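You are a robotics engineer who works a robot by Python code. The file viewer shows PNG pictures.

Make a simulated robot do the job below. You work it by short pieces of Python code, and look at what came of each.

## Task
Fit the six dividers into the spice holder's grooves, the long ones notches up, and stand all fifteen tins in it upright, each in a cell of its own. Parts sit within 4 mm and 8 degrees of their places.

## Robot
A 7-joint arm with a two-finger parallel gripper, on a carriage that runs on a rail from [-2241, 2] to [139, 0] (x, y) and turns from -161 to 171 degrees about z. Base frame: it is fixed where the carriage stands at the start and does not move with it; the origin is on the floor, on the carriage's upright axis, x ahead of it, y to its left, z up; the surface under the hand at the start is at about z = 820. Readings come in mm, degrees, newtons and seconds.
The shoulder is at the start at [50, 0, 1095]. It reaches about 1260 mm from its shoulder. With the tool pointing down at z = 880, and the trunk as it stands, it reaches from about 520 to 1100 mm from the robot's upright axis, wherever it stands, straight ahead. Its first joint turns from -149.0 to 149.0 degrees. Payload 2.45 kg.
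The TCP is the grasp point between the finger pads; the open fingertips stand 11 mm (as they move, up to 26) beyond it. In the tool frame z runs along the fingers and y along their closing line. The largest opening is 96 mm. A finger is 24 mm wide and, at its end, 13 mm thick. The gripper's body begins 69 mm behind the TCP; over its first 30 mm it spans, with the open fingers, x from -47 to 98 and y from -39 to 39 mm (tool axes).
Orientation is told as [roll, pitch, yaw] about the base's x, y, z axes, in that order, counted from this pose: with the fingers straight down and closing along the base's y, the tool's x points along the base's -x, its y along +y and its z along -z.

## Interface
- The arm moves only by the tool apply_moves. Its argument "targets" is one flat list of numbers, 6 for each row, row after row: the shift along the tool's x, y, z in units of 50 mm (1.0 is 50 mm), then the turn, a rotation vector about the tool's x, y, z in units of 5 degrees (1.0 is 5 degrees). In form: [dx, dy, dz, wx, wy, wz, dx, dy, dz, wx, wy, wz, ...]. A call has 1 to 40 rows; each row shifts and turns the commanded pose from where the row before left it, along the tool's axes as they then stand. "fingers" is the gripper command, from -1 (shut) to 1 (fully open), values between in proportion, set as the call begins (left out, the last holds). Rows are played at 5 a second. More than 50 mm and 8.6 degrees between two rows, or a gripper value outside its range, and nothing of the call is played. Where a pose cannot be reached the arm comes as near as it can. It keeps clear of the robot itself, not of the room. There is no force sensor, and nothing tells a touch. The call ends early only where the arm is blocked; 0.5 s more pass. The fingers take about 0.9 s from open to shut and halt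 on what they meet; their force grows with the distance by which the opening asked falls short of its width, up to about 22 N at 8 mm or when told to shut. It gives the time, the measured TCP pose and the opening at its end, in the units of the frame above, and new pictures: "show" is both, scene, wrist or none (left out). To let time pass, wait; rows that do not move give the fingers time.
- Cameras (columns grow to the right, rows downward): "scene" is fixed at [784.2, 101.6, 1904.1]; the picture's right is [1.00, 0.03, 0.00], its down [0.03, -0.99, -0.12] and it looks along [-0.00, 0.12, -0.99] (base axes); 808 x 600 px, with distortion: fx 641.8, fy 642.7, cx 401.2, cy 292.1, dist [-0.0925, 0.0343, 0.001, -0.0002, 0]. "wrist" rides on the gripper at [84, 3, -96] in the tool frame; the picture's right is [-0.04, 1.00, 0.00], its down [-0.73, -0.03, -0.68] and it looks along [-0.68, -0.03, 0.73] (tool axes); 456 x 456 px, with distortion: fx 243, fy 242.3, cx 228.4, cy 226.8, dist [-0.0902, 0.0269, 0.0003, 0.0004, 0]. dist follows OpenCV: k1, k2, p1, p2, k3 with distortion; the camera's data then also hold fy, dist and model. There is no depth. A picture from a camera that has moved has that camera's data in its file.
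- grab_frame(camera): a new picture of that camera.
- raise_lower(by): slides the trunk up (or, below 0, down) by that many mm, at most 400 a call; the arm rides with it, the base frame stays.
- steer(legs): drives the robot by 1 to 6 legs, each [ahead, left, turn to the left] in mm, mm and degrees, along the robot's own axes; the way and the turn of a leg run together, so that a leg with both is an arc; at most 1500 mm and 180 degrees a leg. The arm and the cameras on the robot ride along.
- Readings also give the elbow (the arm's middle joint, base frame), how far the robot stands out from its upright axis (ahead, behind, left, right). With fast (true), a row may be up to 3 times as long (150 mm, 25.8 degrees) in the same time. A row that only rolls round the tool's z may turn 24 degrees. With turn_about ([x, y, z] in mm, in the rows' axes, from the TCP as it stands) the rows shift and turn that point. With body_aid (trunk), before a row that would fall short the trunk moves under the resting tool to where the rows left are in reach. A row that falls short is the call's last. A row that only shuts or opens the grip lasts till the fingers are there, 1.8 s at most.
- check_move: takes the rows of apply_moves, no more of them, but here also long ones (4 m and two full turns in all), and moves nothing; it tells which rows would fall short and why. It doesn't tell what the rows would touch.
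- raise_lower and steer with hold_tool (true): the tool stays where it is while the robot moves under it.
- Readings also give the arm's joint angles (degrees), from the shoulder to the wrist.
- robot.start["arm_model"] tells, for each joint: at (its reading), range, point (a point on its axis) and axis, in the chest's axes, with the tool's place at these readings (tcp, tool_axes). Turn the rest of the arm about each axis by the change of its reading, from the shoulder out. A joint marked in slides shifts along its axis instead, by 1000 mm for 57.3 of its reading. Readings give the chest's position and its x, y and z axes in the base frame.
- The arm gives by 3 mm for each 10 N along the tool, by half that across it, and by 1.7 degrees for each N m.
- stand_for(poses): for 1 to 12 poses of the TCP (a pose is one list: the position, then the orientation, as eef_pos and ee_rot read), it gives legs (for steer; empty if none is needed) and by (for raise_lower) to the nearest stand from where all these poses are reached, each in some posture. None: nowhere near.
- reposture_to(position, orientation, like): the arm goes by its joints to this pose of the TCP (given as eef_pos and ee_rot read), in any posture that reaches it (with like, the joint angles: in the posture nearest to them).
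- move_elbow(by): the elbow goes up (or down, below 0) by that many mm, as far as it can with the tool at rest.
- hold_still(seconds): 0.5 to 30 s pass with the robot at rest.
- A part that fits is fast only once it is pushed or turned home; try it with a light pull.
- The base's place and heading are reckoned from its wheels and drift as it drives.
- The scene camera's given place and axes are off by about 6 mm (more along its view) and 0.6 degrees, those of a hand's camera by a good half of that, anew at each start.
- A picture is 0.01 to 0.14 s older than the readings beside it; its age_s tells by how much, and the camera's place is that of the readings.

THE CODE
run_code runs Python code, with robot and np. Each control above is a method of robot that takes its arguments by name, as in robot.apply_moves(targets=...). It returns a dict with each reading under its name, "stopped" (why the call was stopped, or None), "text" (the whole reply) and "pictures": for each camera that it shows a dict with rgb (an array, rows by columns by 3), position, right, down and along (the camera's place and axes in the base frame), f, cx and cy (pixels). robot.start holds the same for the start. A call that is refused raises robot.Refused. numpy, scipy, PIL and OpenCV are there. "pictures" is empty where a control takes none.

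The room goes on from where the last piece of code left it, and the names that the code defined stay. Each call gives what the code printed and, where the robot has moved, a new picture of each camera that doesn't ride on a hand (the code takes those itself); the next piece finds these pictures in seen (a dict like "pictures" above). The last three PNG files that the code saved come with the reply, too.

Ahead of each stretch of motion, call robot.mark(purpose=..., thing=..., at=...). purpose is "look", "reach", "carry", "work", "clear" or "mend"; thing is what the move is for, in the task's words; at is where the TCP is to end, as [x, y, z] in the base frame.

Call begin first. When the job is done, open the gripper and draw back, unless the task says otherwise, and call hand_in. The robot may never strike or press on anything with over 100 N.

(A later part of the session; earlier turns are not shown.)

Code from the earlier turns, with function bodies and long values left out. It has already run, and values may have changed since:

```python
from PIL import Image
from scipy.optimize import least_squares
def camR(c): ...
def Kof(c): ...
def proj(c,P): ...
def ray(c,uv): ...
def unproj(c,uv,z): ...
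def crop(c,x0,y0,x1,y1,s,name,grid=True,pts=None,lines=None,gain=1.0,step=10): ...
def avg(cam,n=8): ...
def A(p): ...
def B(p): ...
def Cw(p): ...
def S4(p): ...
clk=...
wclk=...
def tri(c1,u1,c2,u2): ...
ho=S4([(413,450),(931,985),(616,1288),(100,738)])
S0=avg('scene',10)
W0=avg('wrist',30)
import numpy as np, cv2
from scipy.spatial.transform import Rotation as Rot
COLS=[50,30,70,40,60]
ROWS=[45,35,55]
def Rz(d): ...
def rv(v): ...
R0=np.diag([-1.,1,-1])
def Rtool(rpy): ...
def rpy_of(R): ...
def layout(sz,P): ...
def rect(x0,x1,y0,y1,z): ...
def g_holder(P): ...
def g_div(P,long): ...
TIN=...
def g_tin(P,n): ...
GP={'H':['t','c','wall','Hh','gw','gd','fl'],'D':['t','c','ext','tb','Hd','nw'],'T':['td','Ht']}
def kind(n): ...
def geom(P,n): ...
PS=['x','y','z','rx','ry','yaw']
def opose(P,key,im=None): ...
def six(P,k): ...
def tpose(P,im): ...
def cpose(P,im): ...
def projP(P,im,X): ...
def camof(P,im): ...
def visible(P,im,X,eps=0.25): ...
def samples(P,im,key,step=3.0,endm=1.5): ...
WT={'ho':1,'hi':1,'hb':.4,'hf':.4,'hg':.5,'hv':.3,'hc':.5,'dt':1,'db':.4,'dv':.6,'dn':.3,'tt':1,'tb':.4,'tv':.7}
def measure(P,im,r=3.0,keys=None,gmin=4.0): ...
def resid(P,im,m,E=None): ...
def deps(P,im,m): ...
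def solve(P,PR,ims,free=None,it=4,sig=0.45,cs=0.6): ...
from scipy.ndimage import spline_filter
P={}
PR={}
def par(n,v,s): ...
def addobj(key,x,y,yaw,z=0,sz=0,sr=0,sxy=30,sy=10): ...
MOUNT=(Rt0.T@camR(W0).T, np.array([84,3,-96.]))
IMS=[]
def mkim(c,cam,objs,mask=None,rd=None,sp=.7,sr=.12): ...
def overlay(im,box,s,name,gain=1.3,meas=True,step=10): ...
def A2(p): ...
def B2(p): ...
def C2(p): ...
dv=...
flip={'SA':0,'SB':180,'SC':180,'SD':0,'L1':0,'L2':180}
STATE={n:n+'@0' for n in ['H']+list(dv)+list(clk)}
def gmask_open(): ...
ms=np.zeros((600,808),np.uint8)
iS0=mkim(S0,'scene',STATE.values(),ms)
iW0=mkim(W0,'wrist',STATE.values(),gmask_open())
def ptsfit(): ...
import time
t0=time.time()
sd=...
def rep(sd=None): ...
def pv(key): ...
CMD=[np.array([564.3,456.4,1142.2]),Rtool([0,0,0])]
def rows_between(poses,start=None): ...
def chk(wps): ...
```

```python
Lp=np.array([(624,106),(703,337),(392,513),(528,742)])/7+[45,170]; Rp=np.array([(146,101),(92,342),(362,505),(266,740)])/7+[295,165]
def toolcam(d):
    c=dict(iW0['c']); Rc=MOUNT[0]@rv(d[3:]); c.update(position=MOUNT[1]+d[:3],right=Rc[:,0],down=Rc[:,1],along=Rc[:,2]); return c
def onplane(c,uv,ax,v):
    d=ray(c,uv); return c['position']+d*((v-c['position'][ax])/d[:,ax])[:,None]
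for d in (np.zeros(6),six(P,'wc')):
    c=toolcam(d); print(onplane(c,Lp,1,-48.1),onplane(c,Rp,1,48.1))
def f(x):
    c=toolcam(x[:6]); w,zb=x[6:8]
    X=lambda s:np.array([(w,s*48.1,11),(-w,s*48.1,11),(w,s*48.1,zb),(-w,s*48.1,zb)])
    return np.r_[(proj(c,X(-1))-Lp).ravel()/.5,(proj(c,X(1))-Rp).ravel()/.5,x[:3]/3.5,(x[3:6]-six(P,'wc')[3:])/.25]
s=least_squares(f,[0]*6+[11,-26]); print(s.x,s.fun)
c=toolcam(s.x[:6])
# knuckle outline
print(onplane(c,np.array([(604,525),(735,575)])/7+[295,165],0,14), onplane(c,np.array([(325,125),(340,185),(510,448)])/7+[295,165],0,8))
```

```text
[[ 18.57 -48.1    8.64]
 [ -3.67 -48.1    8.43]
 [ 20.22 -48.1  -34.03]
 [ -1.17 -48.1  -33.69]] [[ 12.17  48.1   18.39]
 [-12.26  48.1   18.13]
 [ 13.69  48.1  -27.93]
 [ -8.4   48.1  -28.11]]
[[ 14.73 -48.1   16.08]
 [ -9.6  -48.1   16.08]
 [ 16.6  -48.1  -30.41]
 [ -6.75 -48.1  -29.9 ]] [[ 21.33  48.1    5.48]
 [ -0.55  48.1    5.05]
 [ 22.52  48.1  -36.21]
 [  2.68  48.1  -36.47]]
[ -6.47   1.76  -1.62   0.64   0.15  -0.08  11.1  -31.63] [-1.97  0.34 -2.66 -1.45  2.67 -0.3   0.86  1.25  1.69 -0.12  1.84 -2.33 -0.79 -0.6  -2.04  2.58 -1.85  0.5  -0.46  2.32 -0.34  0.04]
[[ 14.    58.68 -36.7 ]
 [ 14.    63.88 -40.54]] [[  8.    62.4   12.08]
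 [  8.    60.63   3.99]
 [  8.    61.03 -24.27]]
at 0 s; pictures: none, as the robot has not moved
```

```python
Q=np.array([564.3,456.4,1142.2,0,0,0.]); GAP=96
LOG=[]
def qpose(q): return np.array(q[:3],float),Rtool(q[3:6])
def plan(q0,wps,v=42.,w=8.,blend=25.,ease=True):
    pts=[np.array(q0,float)]+[np.array(x,float) for x in wps]
    def dist(a,b): return max(np.linalg.norm(b[:3]-a[:3])/v,np.linalg.norm(b[3:]-a[3:])/w,1e-9)
    path=[pts[0]]
    for i in range(1,len(pts)-1):
        a,b,c=pts[i-1:i+2]; bl=blend[i-1] if np.ndim(blend) else blend
        fa=min(.5,bl/v/dist(a,b)); fc=min(.5,bl/v/dist(b,c)); A_=b+(a-b)*fa; C_=b+(c-b)*fc
        for t in np.linspace(0,1,9): path.append((1-t)**2*A_+2*t*(1-t)*b+t*t*C_)
    path.append(pts[-1]); path=np.array(path)
    # slower in corners
    ds=np.array([dist(path[i],path[i+1]) for i in range(len(path)-1)])
    for i in range(len(ds)):
        if i%9!=0: ds[i]*=1.6
    s=np.r_[0,np.cumsum(ds)]; T=s[-1]
    if ease and T>1.0:
        n=int(np.ceil(T+1.2)); sp=np.ones(n); sp[0]=.55; sp[-1]=.35
        if n>3: sp[-2]=.75
        while T/sp.sum()>1.0: sp=np.insert(sp,1,1.)
    else: sp=np.ones(int(np.ceil(T)))
    u=np.cumsum(sp)/sp.sum()*T
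    return np.array([[np.interp(x,s,path[:,k]) for k in range(6)] for x in u])
def fcmd(g): return float(np.clip(g/48.-1,-1,1))
def play(qs,gap=None):
    global Q,GAP,RD
    qs=np.array(qs,float); r=None
    for i in range(0,len(qs),40):
        ch=qs[i:i+40]; rows=rows_between([qpose(q) for q in ch],qpose(Q)); kw={}
        if gap is not None and i==0: kw['fingers']=fcmd(gap); GAP=gap
        r=robot.apply_moves(targets=rows.ravel().tolist(),**kw); Q=ch[-1].copy(); RD=r
        e=np.r_[np.array(r['eef_pos'])-Q[:3],(np.array(r['ee_rot'])-Q[3:]+180)%360-180]
        LOG.append((Q.copy(),r))
        print('t=%.1f rows=%d Q'%(r['clock'],len(ch)),Q,'err',e,'gap',r['finger_gap'],'STOP '+str(r['stopped']) if r['stopped'] else '')
        if r['stopped']: print(r['text']); raise RuntimeError('stopped')
    return r
def go(wps,gap=None,**k): return play(plan(Q,wps,**k),gap)
def W(x,y,z,yaw): return np.array([x,y,z,0,0,yaw],float)
def mark(p,t,at): robot.mark(purpose=p,thing=t,at=[float(round(x,1)) for x in at[:3]])
tgt=W(909,416,935,-45)
mark('reach','long divider',[909,416,862])
r=go([tgt],gap=24); print(r['text'])
W1=avg('wrist',12); S1=avg('scene',3)
print(W1['position'],W1['sd'])
crop(W1,0,0,456,456,2.7,'a.png',gain=1.3,step=20);
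```

```text
t=2.8 rows=11 Q [909. 416. 935.   0.   0. -45.] err [ 1.1  1.6  0.2  0.2 -0.1  0.2] gap 24.2 
clock: 2.8
eef_pos: [910.1, 417.6, 935.2]
ee_rot: [0.2, -0.1, -44.8]
finger_gap: 24.2
joint angles: [-25.9, 93.4, 15.6, 12.8, -0.1, -93.2, 70.6]
elbow: [820.1, 370.8, 1145.1]
joints allow a turn about the tool's z of: [100.0, -240.0]
trunk travel left (down, up): [-600.0, 110.0]
robot x, y, heading: [-3.6, -0.6, -0.2]
stands out: [959.0, 2451.0, 503.0, 218.0]
chest position: [0.7, 0.2, 1095.1]
chest axes: [[1.0, 0.0, 0.0], [0.0, 1.0, 0.0], [0.0, 0.0, 1.0]]
[ 852.3  477.6 1030.1] 3.7175128
at 3 s; pictures: scene, a.png
```

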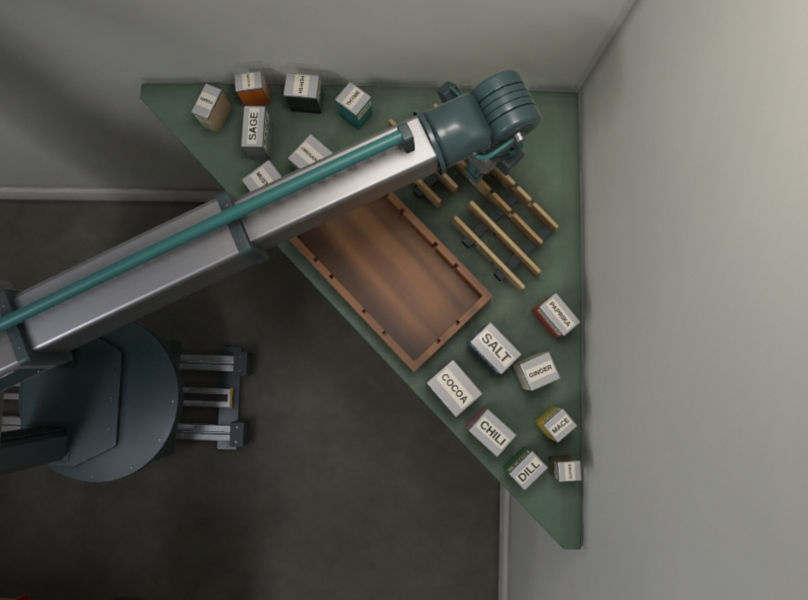

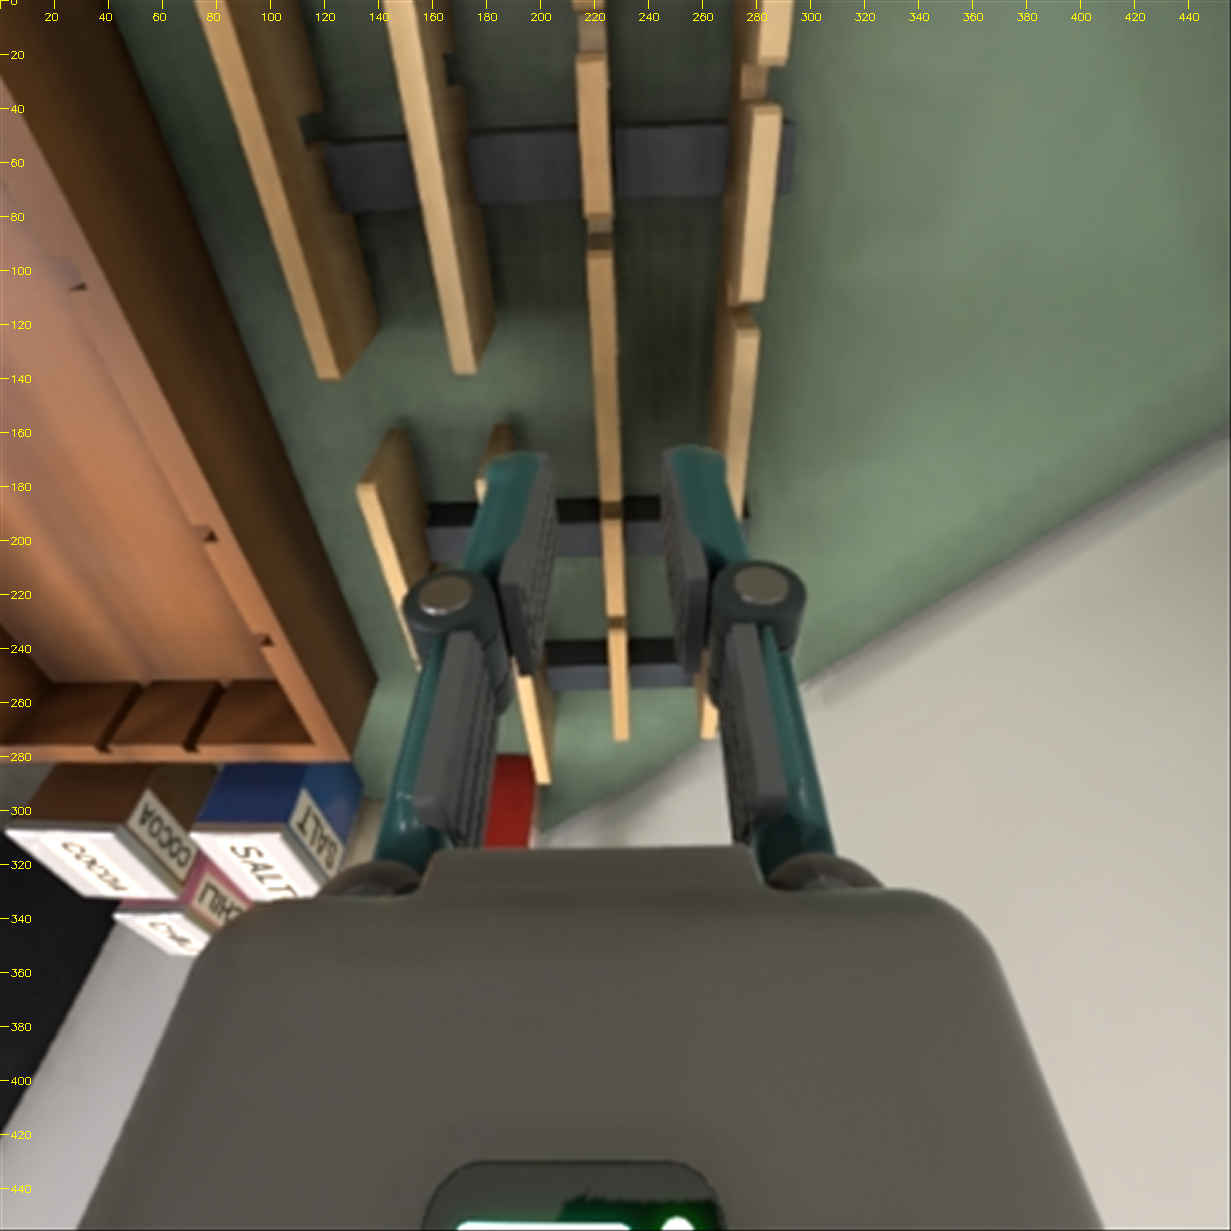

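```python
def tipz(g):
    s=(g/2-9.5)/57.; return 26-57*(1-np.sqrt(1-s*s))
BODY=(np.array([(430,848),(750,843),(770,865),(830,850),(880,885),(950,895),(1000,950),(1110,1231),(70,1231),(190,955),(240,905),(320,895),(370,860)])/2.7).astype(np.int32)
def gmask(g,dil=3):
    m=np.zeros((456,456),np.uint8); cv2.fillPoly(m,[BODY],1); c=toolcam(six(P,'wc')); tz=tipz(g); h=g/2
    for s in (-1,1):
        parts=[[(x,s*y,z) for x in (-12,13) for y in (h+.3,h+14) for z in (tz,tz-50)],
               [(x,s*(h+13+10.5*np.cos(a)),tz-49+10.5*np.sin(a)) for x in (-15,16) for a in np.arange(0,6.3,.5)],
               [(x,s*y,z) for x in (-12,13) for y,z in ((h+1,tz-55),(h+21,tz-49),(14,-78),(38,-85))]]
        for pt in parts: cv2.fillConvexPoly(m,cv2.convexHull(np.round(proj(c,pt)).astype(np.int32)),1)
    return cv2.dilate(m,np.ones((2*dil+1,)*2,np.uint8))
def armmask(rd):
    c=camof(P,iS0); m=np.zeros((600,808),np.uint8); p=np.array(rd['eef_pos']); R=Rtool(rd['ee_rot']); wr=p+[0,0,217]; sh=np.array([50,0,1095.])
    def ball(x,r):
        u=proj(c,x)[0]; cv2.circle(m,(int(u[0]),int(u[1])),int(r*642/(1905-x[2]))+3,1,-1)
    for t in np.linspace(.15,1,40): ball(sh+(wr-sh)*t,70 if t<.6 else 58)
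    for t in np.linspace(60,217,8): ball(p+[0,0,t],58)
    for t in np.linspace(0,1,4): ball(p+R@[90*t,0,-105],42)
    for s in np.linspace(-1,1,7):
        for z in (15,-10,-40): ball(p+R@[0,s*(rd['finger_gap']/2+10),z],20)
    return m
iW1=mkim(W1,'wrist',STATE.values(),gmask(24),RD)
o=W1['rgb'].copy(); o[iW1['mask']>0]*=[1.6,1,1]; o2=S1['rgb'].copy(); o2[armmask(RD)>0]*=[1.6,1,1]; o3=W0['rgb'].copy(); o3[gmask(96)>0]*=[1.6,1,1]
Image.fromarray(np.clip(np.hstack([o,o3,o2[:456]]),0,255).astype(np.uint8)).save('c.png')
crop(S1,180,70,240,140,12,'b.png',gain=1.4)
for n in dv: PR[n+'@0.z']=(2,2)
for r in (6,4,2.5):
    measure(P,iW1,r); sd=solve(P,PR,IMS,it=3,cs=r/3)
for r in (2,1.5):
    for im in IMS: measure(P,im,r)
    sd=solve(P,PR,IMS,it=3)
rep(sd); print([six(P,im['id']) for im in IMS if 'Rt' in im])
for k in list(STATE.values())[:7]: print(k,pv(k))
overlay(iW1,(0,0,310,340),4.2,'a.png',step=20);
```

```text
t=6.21(0.30) c=1.79(0.25) wall=12.09(0.11) Hh=46.50(0.69) gw=6.98(0.80) gd=5.88(0.48) fl=7.32(0.81) ext=4.83(0.35) tb=-0.06(0.15) Hd=40.23(0.79) nw=7.10(0.21) td=-0.63(0.15) Ht=68.77(0.70) z0=819.19(3.30)
sc [ 5.11  5.01 12.93 -0.07  0.03 -0.04] wc [-0.34  2.47 -1.94  0.1   0.35 -0.17] f 0.0000 0.0000
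wc sd [2.19 1.89 3.06 0.11 0.19 0.21]
[array([ 0.01,  0.29,  0.25,  0.02, -0.05,  0.01]), array([-0.13, -0.14, -0.17,  0.04,  0.05,  0.02])]
H@0 [763.01 267.63   0.     0.     0.   -44.82]
SA@0 [788.43 432.74   3.29   0.     0.   135.16]
SB@0 [815.15 458.44   3.28   0.     0.   -44.87]
SC@0 [927.39 294.61   3.22   0.     0.   -44.83]
SD@0 [954.11 320.19   2.82   0.     0.   135.05]
L1@0 [910.25 416.09   3.04   0.     0.   -44.86]
L2@0 [937.11 442.12   1.63   0.     0.   135.13]
at 3 s; pictures: c.png, b.png, a.png
```

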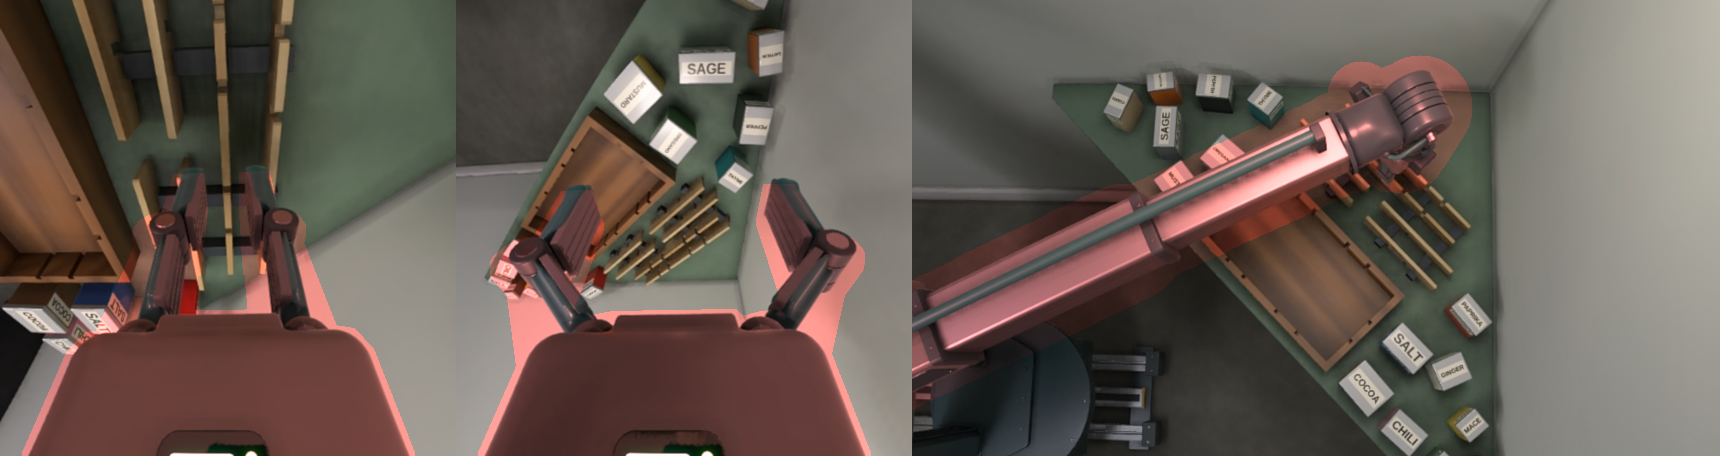

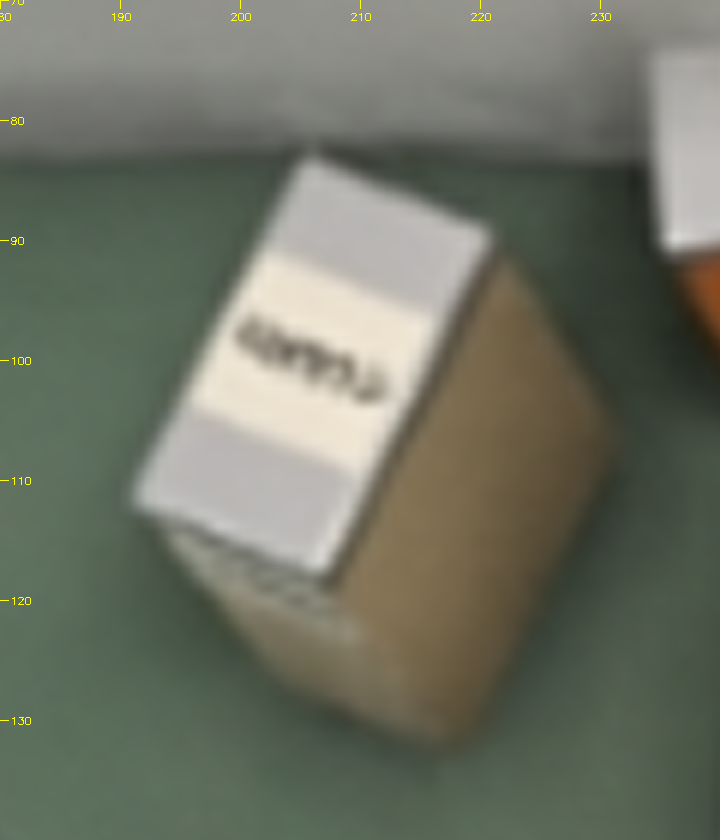

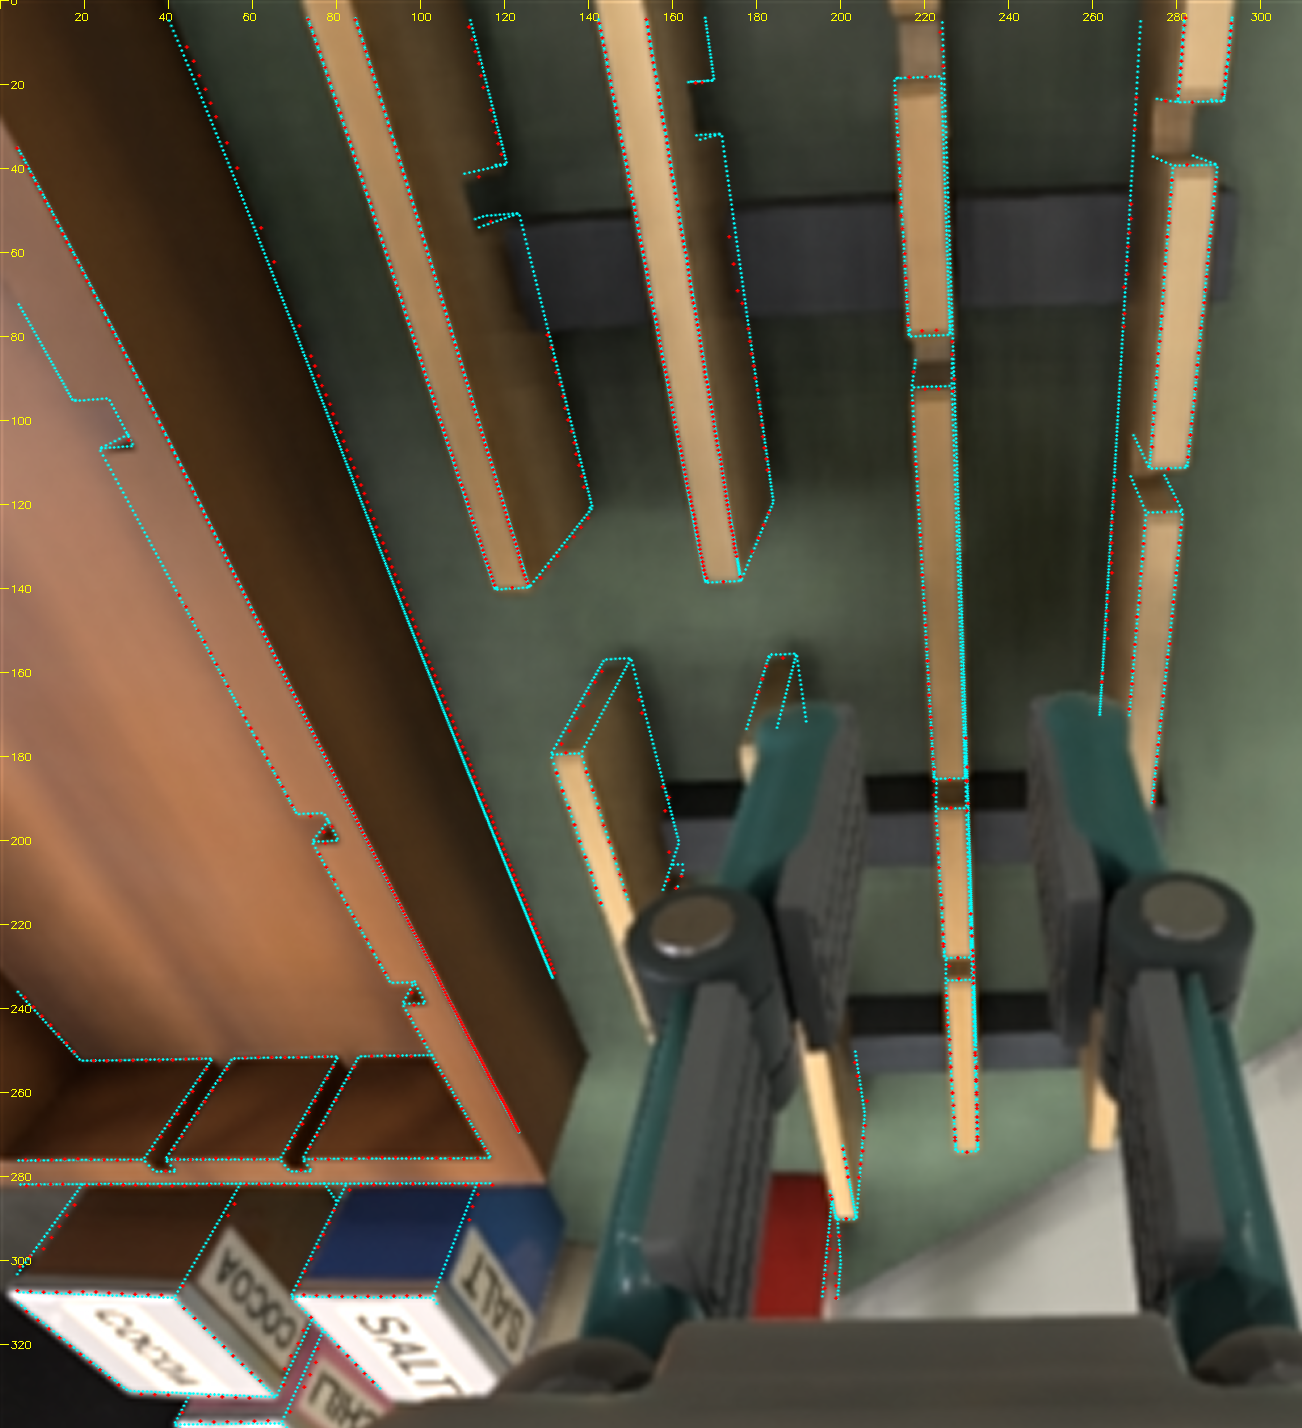

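```python
TIN['CUMIN']=TIN.pop('BAY')
Qc=unproj(camof(P,iS0),np.array([(308,152),(493,232),(327,580),(130,500)])/12+[180,70],P['z0']+P['Ht']); e=Qc[1]-Qc[0]+Qc[2]-Qc[3]
addobj('CUMIN@0',*Qc.mean(0)[:2],np.degrees(np.arctan2(e[1],e[0]))); STATE['CUMIN']='CUMIN@0'
iS1=mkim(S1,'scene',STATE.values(),armmask(RD))
W1=avg('wrist',40)
a=crop(W1,200,0,300,130,9,None,gain=1.6); b=crop(W1,20,235,110,290,14,'b.png',gain=2.2)
Image.fromarray(a).save('a.png')
crop(W1,95,20,185,70,14,'c.png',gain=3);
```

```text
at 3 s; pictures: b.png, a.png, c.png
```

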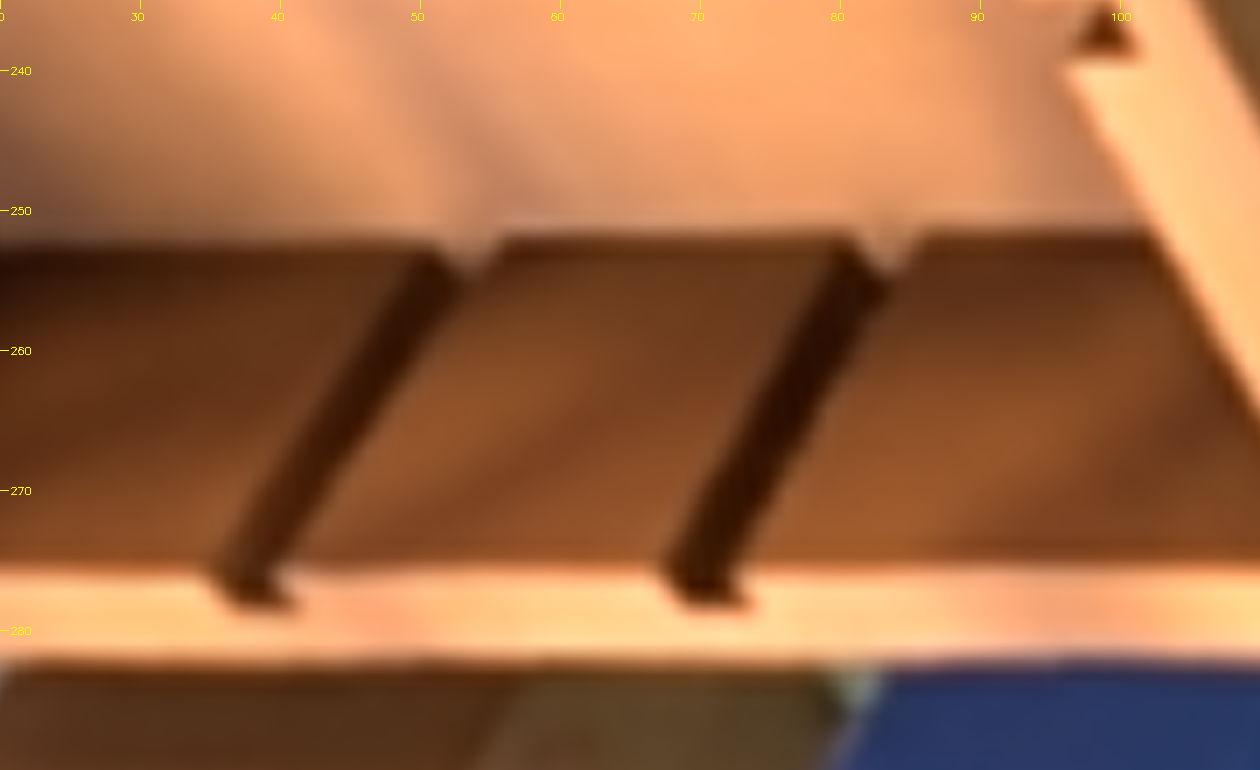

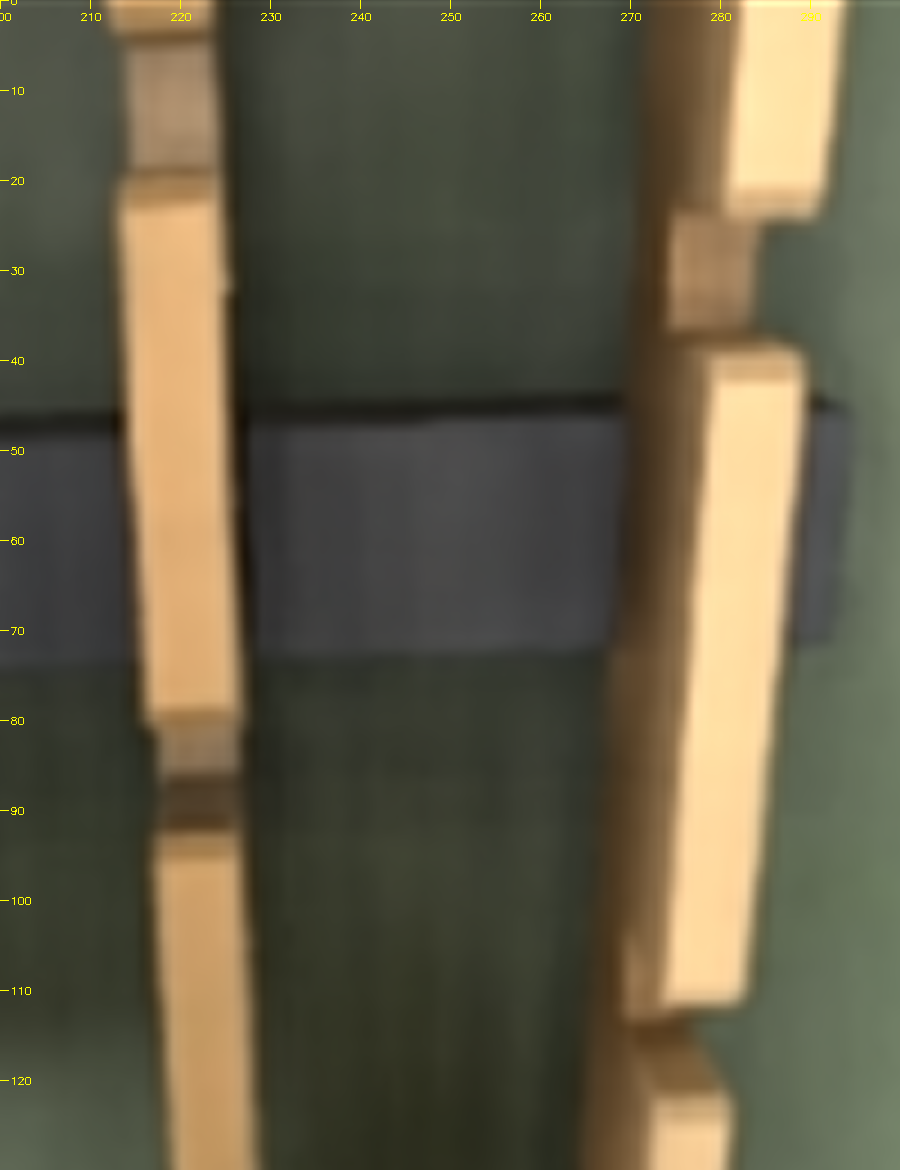

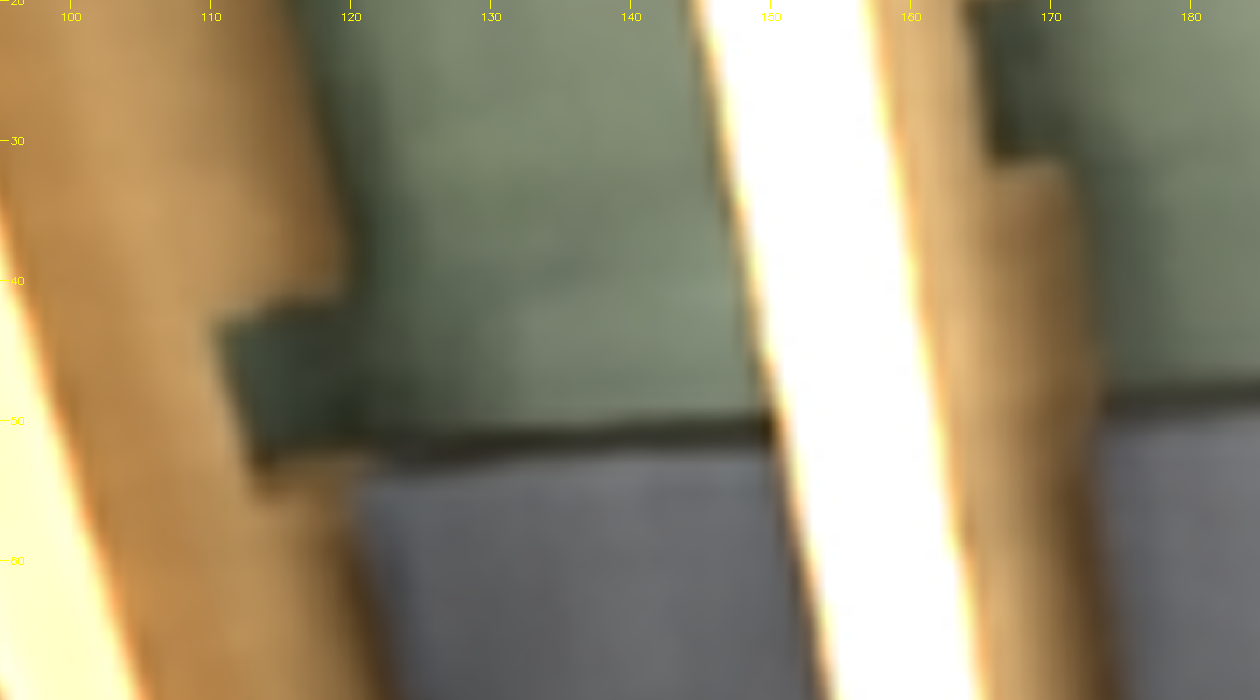

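```python
def g_div(P,long):
    L,_,du=layout(COLS if long else ROWS,P); a=L/2+P['ext']; h=P['t']/2+P['tb']; H=P['Hd']; g=P['nw']/2; ch=P['ch']
    us=[-a]+[x for u in du for x in (u-g,u+g)]+[a]; E=[];T=[]
    zn,zo=(H,0) if long else (0,H); zc=H-ch if long else ch
    Bx=[((-a,-h,0 if long else H/2),(a,h,H/2 if long else H))]
    E+=rect(-a,a,-h,h,zo); T+=['db' if long else 'dt']*4
    for i in range(0,len(us),2):
        x0=us[i]+(ch if i>0 else 0); x1=us[i+1]-(ch if i<len(us)-2 else 0)
        E+=rect(x0,x1,-h,h,zn); T+=(['dt','dn' if i<len(us)-2 else 'dt','dt','dn' if i>0 else 'dt'] if long else ['db']*4)
        Bx.append(((x0,-h,0),(x1,h,H))); Bx.append(((us[i],-h,ch),(us[i+1],h,H-ch)))
    for s in (-1,1):
        for s2 in (-1,1): E+=[((s2*a,s*h,0),(s2*a,s*h,H))]; T+=['dv']
        for u in us[1:-1]: E+=[((u,s*h,H/2),(u,s*h,zc))]; T+=['dn']
    for u in us[1:-1]: E+=[((u,-h,zc),(u,h,zc))]; T+=['dn']
    return np.array(E,float),T,np.array(Bx,float)
par('ch',1.5,.3); GP['D'].append('ch'); WT['dn']=.6
iW1['rgb']=W1['rgb'].astype(np.float32); iW1['spl']=[spline_filter(iW1['rgb'][...,k].astype(float),3) for k in range(3)]
PR['wc.1']=(2.1,.8); PR['wc.2']=(-2,1.5)
def refit(rs=(2,1.5),ims=None,it=2):
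    for r in rs:
        for im in (ims or IMS): measure(P,im,r)
        sd=solve(P,PR,IMS,it=it)
    return sd
sd=refit(); rep(sd); print(P['ch'])
for k in list(STATE.values())[:7]+['CUMIN@0']: print(k,pv(k))
def tcp_est(im):
    R,p=tpose(P,im); return np.r_[p,rpy_of(R)]
print(tcp_est(iW0),tcp_est(iW1))
def inhand(im,key):
    R,t=opose(P,key,im); Rt,pt=tpose(P,im); Rh=Rt@R0; return np.r_[Rh.T@(t-pt),Rot.from_matrix(Rh.T@R).as_euler('xyz',degrees=True)]
print(inhand(iW1,'L1@0'))
```

```text
t=6.24(0.28) c=1.76(0.23) wall=12.03(0.09) Hh=46.29(0.64) gw=6.96(0.80) gd=5.85(0.40) fl=7.12(0.77) ext=4.62(0.31) tb=-0.07(0.14) Hd=39.99(0.74) nw=6.90(0.36) td=-0.62(0.12) Ht=68.59(0.65) z0=819.96(1.85)
sc [ 6.42  4.05 12.58 -0.13 -0.04 -0.03] wc [-0.4   2.23 -2.31  0.09  0.35 -0.18] f 0.0000 0.0000
wc sd [2.15 0.75 1.46 0.11 0.18 0.19]
1.5162361628857084
H@0 [763.   267.48   0.     0.     0.   -44.83]
SA@0 [788.51 432.41   3.41   0.     0.   135.18]
SB@0 [815.14 458.13   3.4    0.     0.   -44.86]
SC@0 [927.24 294.5    3.3    0.     0.   -44.84]
SD@0 [953.88 320.08   2.96   0.     0.   135.09]
L1@0 [910.66 415.32   3.03   0.     0.   -44.85]
L2@0 [936.98 441.81   1.72   0.     0.   135.13]
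CUMIN@0 [453.29 531.61   0.     0.     0.   -21.56]
[ 565.18  457.01 1141.92    0.02   -0.05    0.01] [909.9  416.07 934.11   0.09  -0.05 -44.8 ]
[   0.96   -0.16 -111.13   -0.09    0.05   -0.05]
at 3 s; pictures: none, as the robot has not moved
```

```python
def snap(n=16,objs=None,scene=False):
    c=avg('wrist',n); im=mkim(c,'wrist',objs or list(STATE.values()),gmask(RD['finger_gap']),RD); im['Q']=Q.copy(); return im
def grip(g):
    return play([Q],g)
q=Q.copy(); q[:2]+=(Rz(-45)@[0.9,-0.16,0])[:2]; q[2]=867.5
mark('reach','long divider',q)
go([q],v=30)
i2=snap()
for r in (4,2.5,1.5):
    measure(P,i2,r); sd=solve(P,PR,IMS,it=2,cs=max(.6,r/3))
print(inhand(i2,'L1@0'),tcp_est(i2),six(P,i2['id'])); rep(sd)
overlay(i2,(0,0,456,340),2.8,'a.png',step=20);
```

```text
t=4.0 rows=4 Q [909.52 415.25 867.5    0.     0.   -45.  ] err [ 1.38 -0.55 -1.9   0.2  -0.1   0.2 ] gap 24.2 
[  0.92   0.52 -42.18  -0.15   0.14  -0.08] [910.2  415.15 866.03   0.15  -0.14 -44.79] [-0.6  -0.22 -0.22 -0.03  0.08 -0.02]
t=6.25(0.27) c=1.72(0.22) wall=12.07(0.09) Hh=46.90(0.46) gw=6.96(0.64) gd=5.87(0.37) fl=7.72(0.57) ext=4.36(0.24) tb=-0.12(0.13) Hd=39.76(0.37) nw=6.93(0.15) td=-0.64(0.11) Ht=69.17(0.49) z0=819.63(1.69)
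sc [ 7.08  4.32 12.77 -0.12 -0.04 -0.04] wc [-1.17  2.11 -2.33  0.12  0.3  -0.21] f 0.0000 0.0000
wc sd [2.07 0.74 1.46 0.09 0.17 0.18]
at 4 s; pictures: scene, a.png
```

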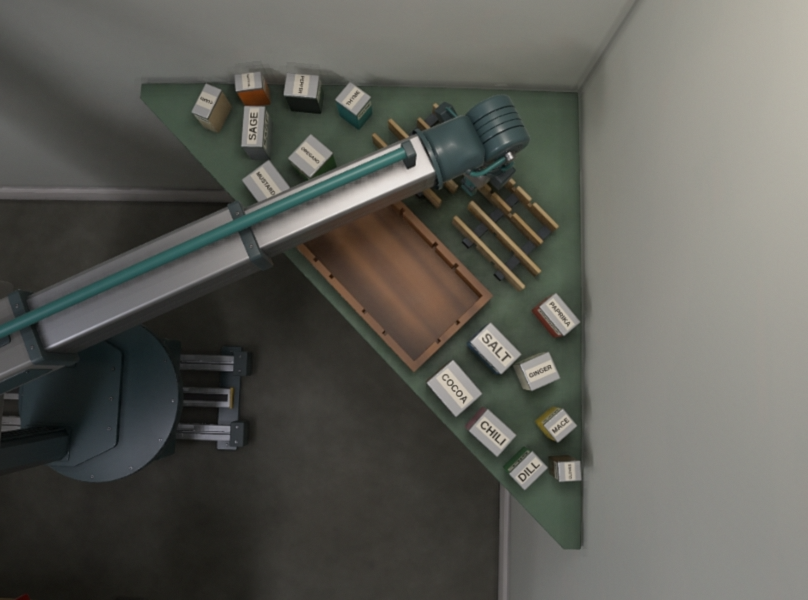

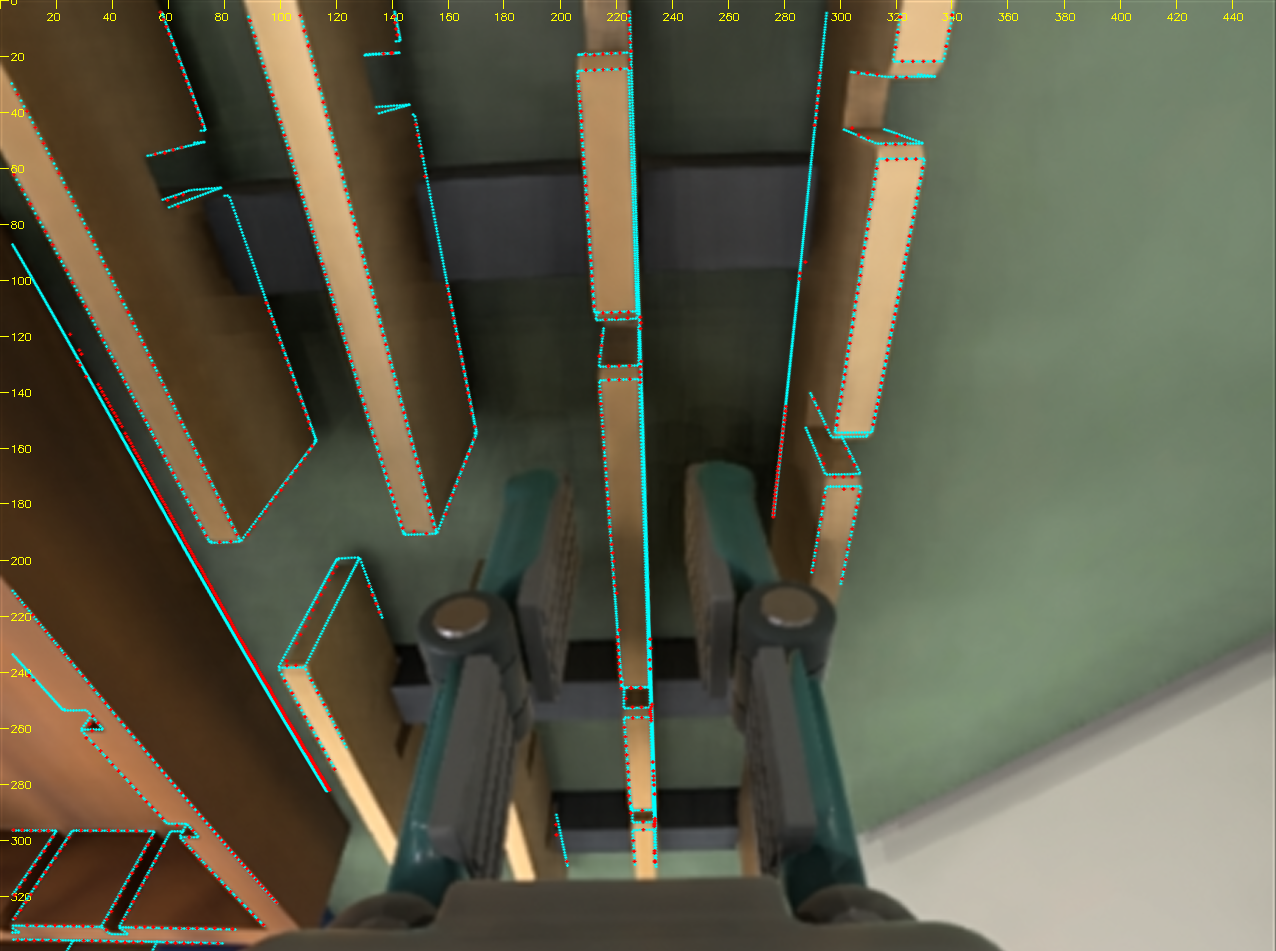

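```python
def HK(): return STATE['H']
def hpose(u,v,z,yaw=0):
    R,t=opose(P,HK()); return R@Rz(yaw), t+R@[u,v,z]
def tcp_for(key,Ro,to,yaw_near):
    v=pv(key); Rl=Rz(v[5])@rv([v[3],v[4],0]); Rh=Ro@Rl.T; p=to-Rh@v[:3]
    e=Rot.from_matrix(Rh).as_euler('xyz',degrees=True); e[2]=(e[2]-yaw_near+180)%360-180+yaw_near; return np.r_[p,e]
def take(n,im,key=None):
    h=inhand(im,STATE[n]); key=key or n+'@hand'; yaw=round(h[5]/90)*90
    R=Rz(yaw).T@Rz(0); 
    for s,v,sg in zip(PS,[h[0],0,h[2],0,0,yaw],[1.5,.5,1.0,.7,.7,.4]): par(key+'.'+s,v,sg)
    STATE[n]=key; return key
mark('reach','long divider',Q); grip(0)
k=take('L1',i2)
_,cu,du=layout(COLS,P); _,cv_,dvv=layout(ROWS,P); print(cu,du,cv_,dvv)
hov=tcp_for(k,*hpose(0,dvv[0],P['Hh']+7),-45); hov[2]+=1.2
mark('carry','long divider',hov-[0,0,P['Hh']+7-P['fl'],0,0,0])
up=Q.copy(); up[2]=932; ov=hov.copy(); ov[2]=932
go([up,ov,hov],v=35,blend=[12,12])
i3=snap(24)
for r in (4,2.5,1.5):
    measure(P,i3,r); sd=solve(P,PR,IMS,it=2,cs=max(.6,r/3))
print(pv(k),tcp_est(i3),six(P,i3['id'])); rep(sd)
def inholder(im,key):
    R,t=opose(P,key,im); Rh,th=opose(P,HK()); return np.r_[Rh.T@(t-th),Rot.from_matrix(Rh.T@R).as_euler('xyz',degrees=True)]
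print(inholder(i3,k),layout(ROWS,P)[2])
overlay(i3,(0,0,456,340),2.8,'a.png',step=20); crop(i3['rgb'],170,230,290,330,10,'b.png',gain=1.6);
```

```text
t=4.8 rows=1 Q [909.52 415.25 867.5    0.     0.   -45.  ] err [ 1.08 -0.75 -1.7   0.2  -0.1   0.2 ] gap 6.1 
[-115.93  -67.96  -10.     52.96  110.93] [-86.95 -48.98  28.98  76.95] [-52.96  -5.    47.96] [-26.48  16.48]
t=7.5 rows=11 Q [744.39 249.15 916.91   0.     0.   -44.81] err [ 0.41  0.35 -0.01  0.2  -0.1   0.01] gap 6.1 
[  1.24   0.03 -41.89  -0.11   0.14   0.07] [745.54 248.64 917.11   0.1   -0.24 -44.78] [-0.26 -0.37 -0.18 -0.07  0.02  0.05]
t=6.09(0.22) c=1.82(0.18) wall=12.03(0.07) Hh=47.10(0.40) gw=7.00(0.23) gd=5.93(0.15) fl=7.67(0.46) ext=4.32(0.20) tb=-0.04(0.11) Hd=39.79(0.28) nw=6.92(0.13) td=-0.67(0.09) Ht=69.40(0.42) z0=819.07(1.04)
sc [ 7.08  4.36 13.56 -0.13 -0.03 -0.  ] wc [-1.5   1.96 -1.71  0.09  0.26 -0.22] f 0.0000 0.0001
wc sd [1.08 0.48 0.9  0.07 0.11 0.12]
[  1.38 -25.97  56.15  -0.01  -0.1    0.15] [-26.45  16.45]
at 8 s; pictures: scene, a.png, b.png
```

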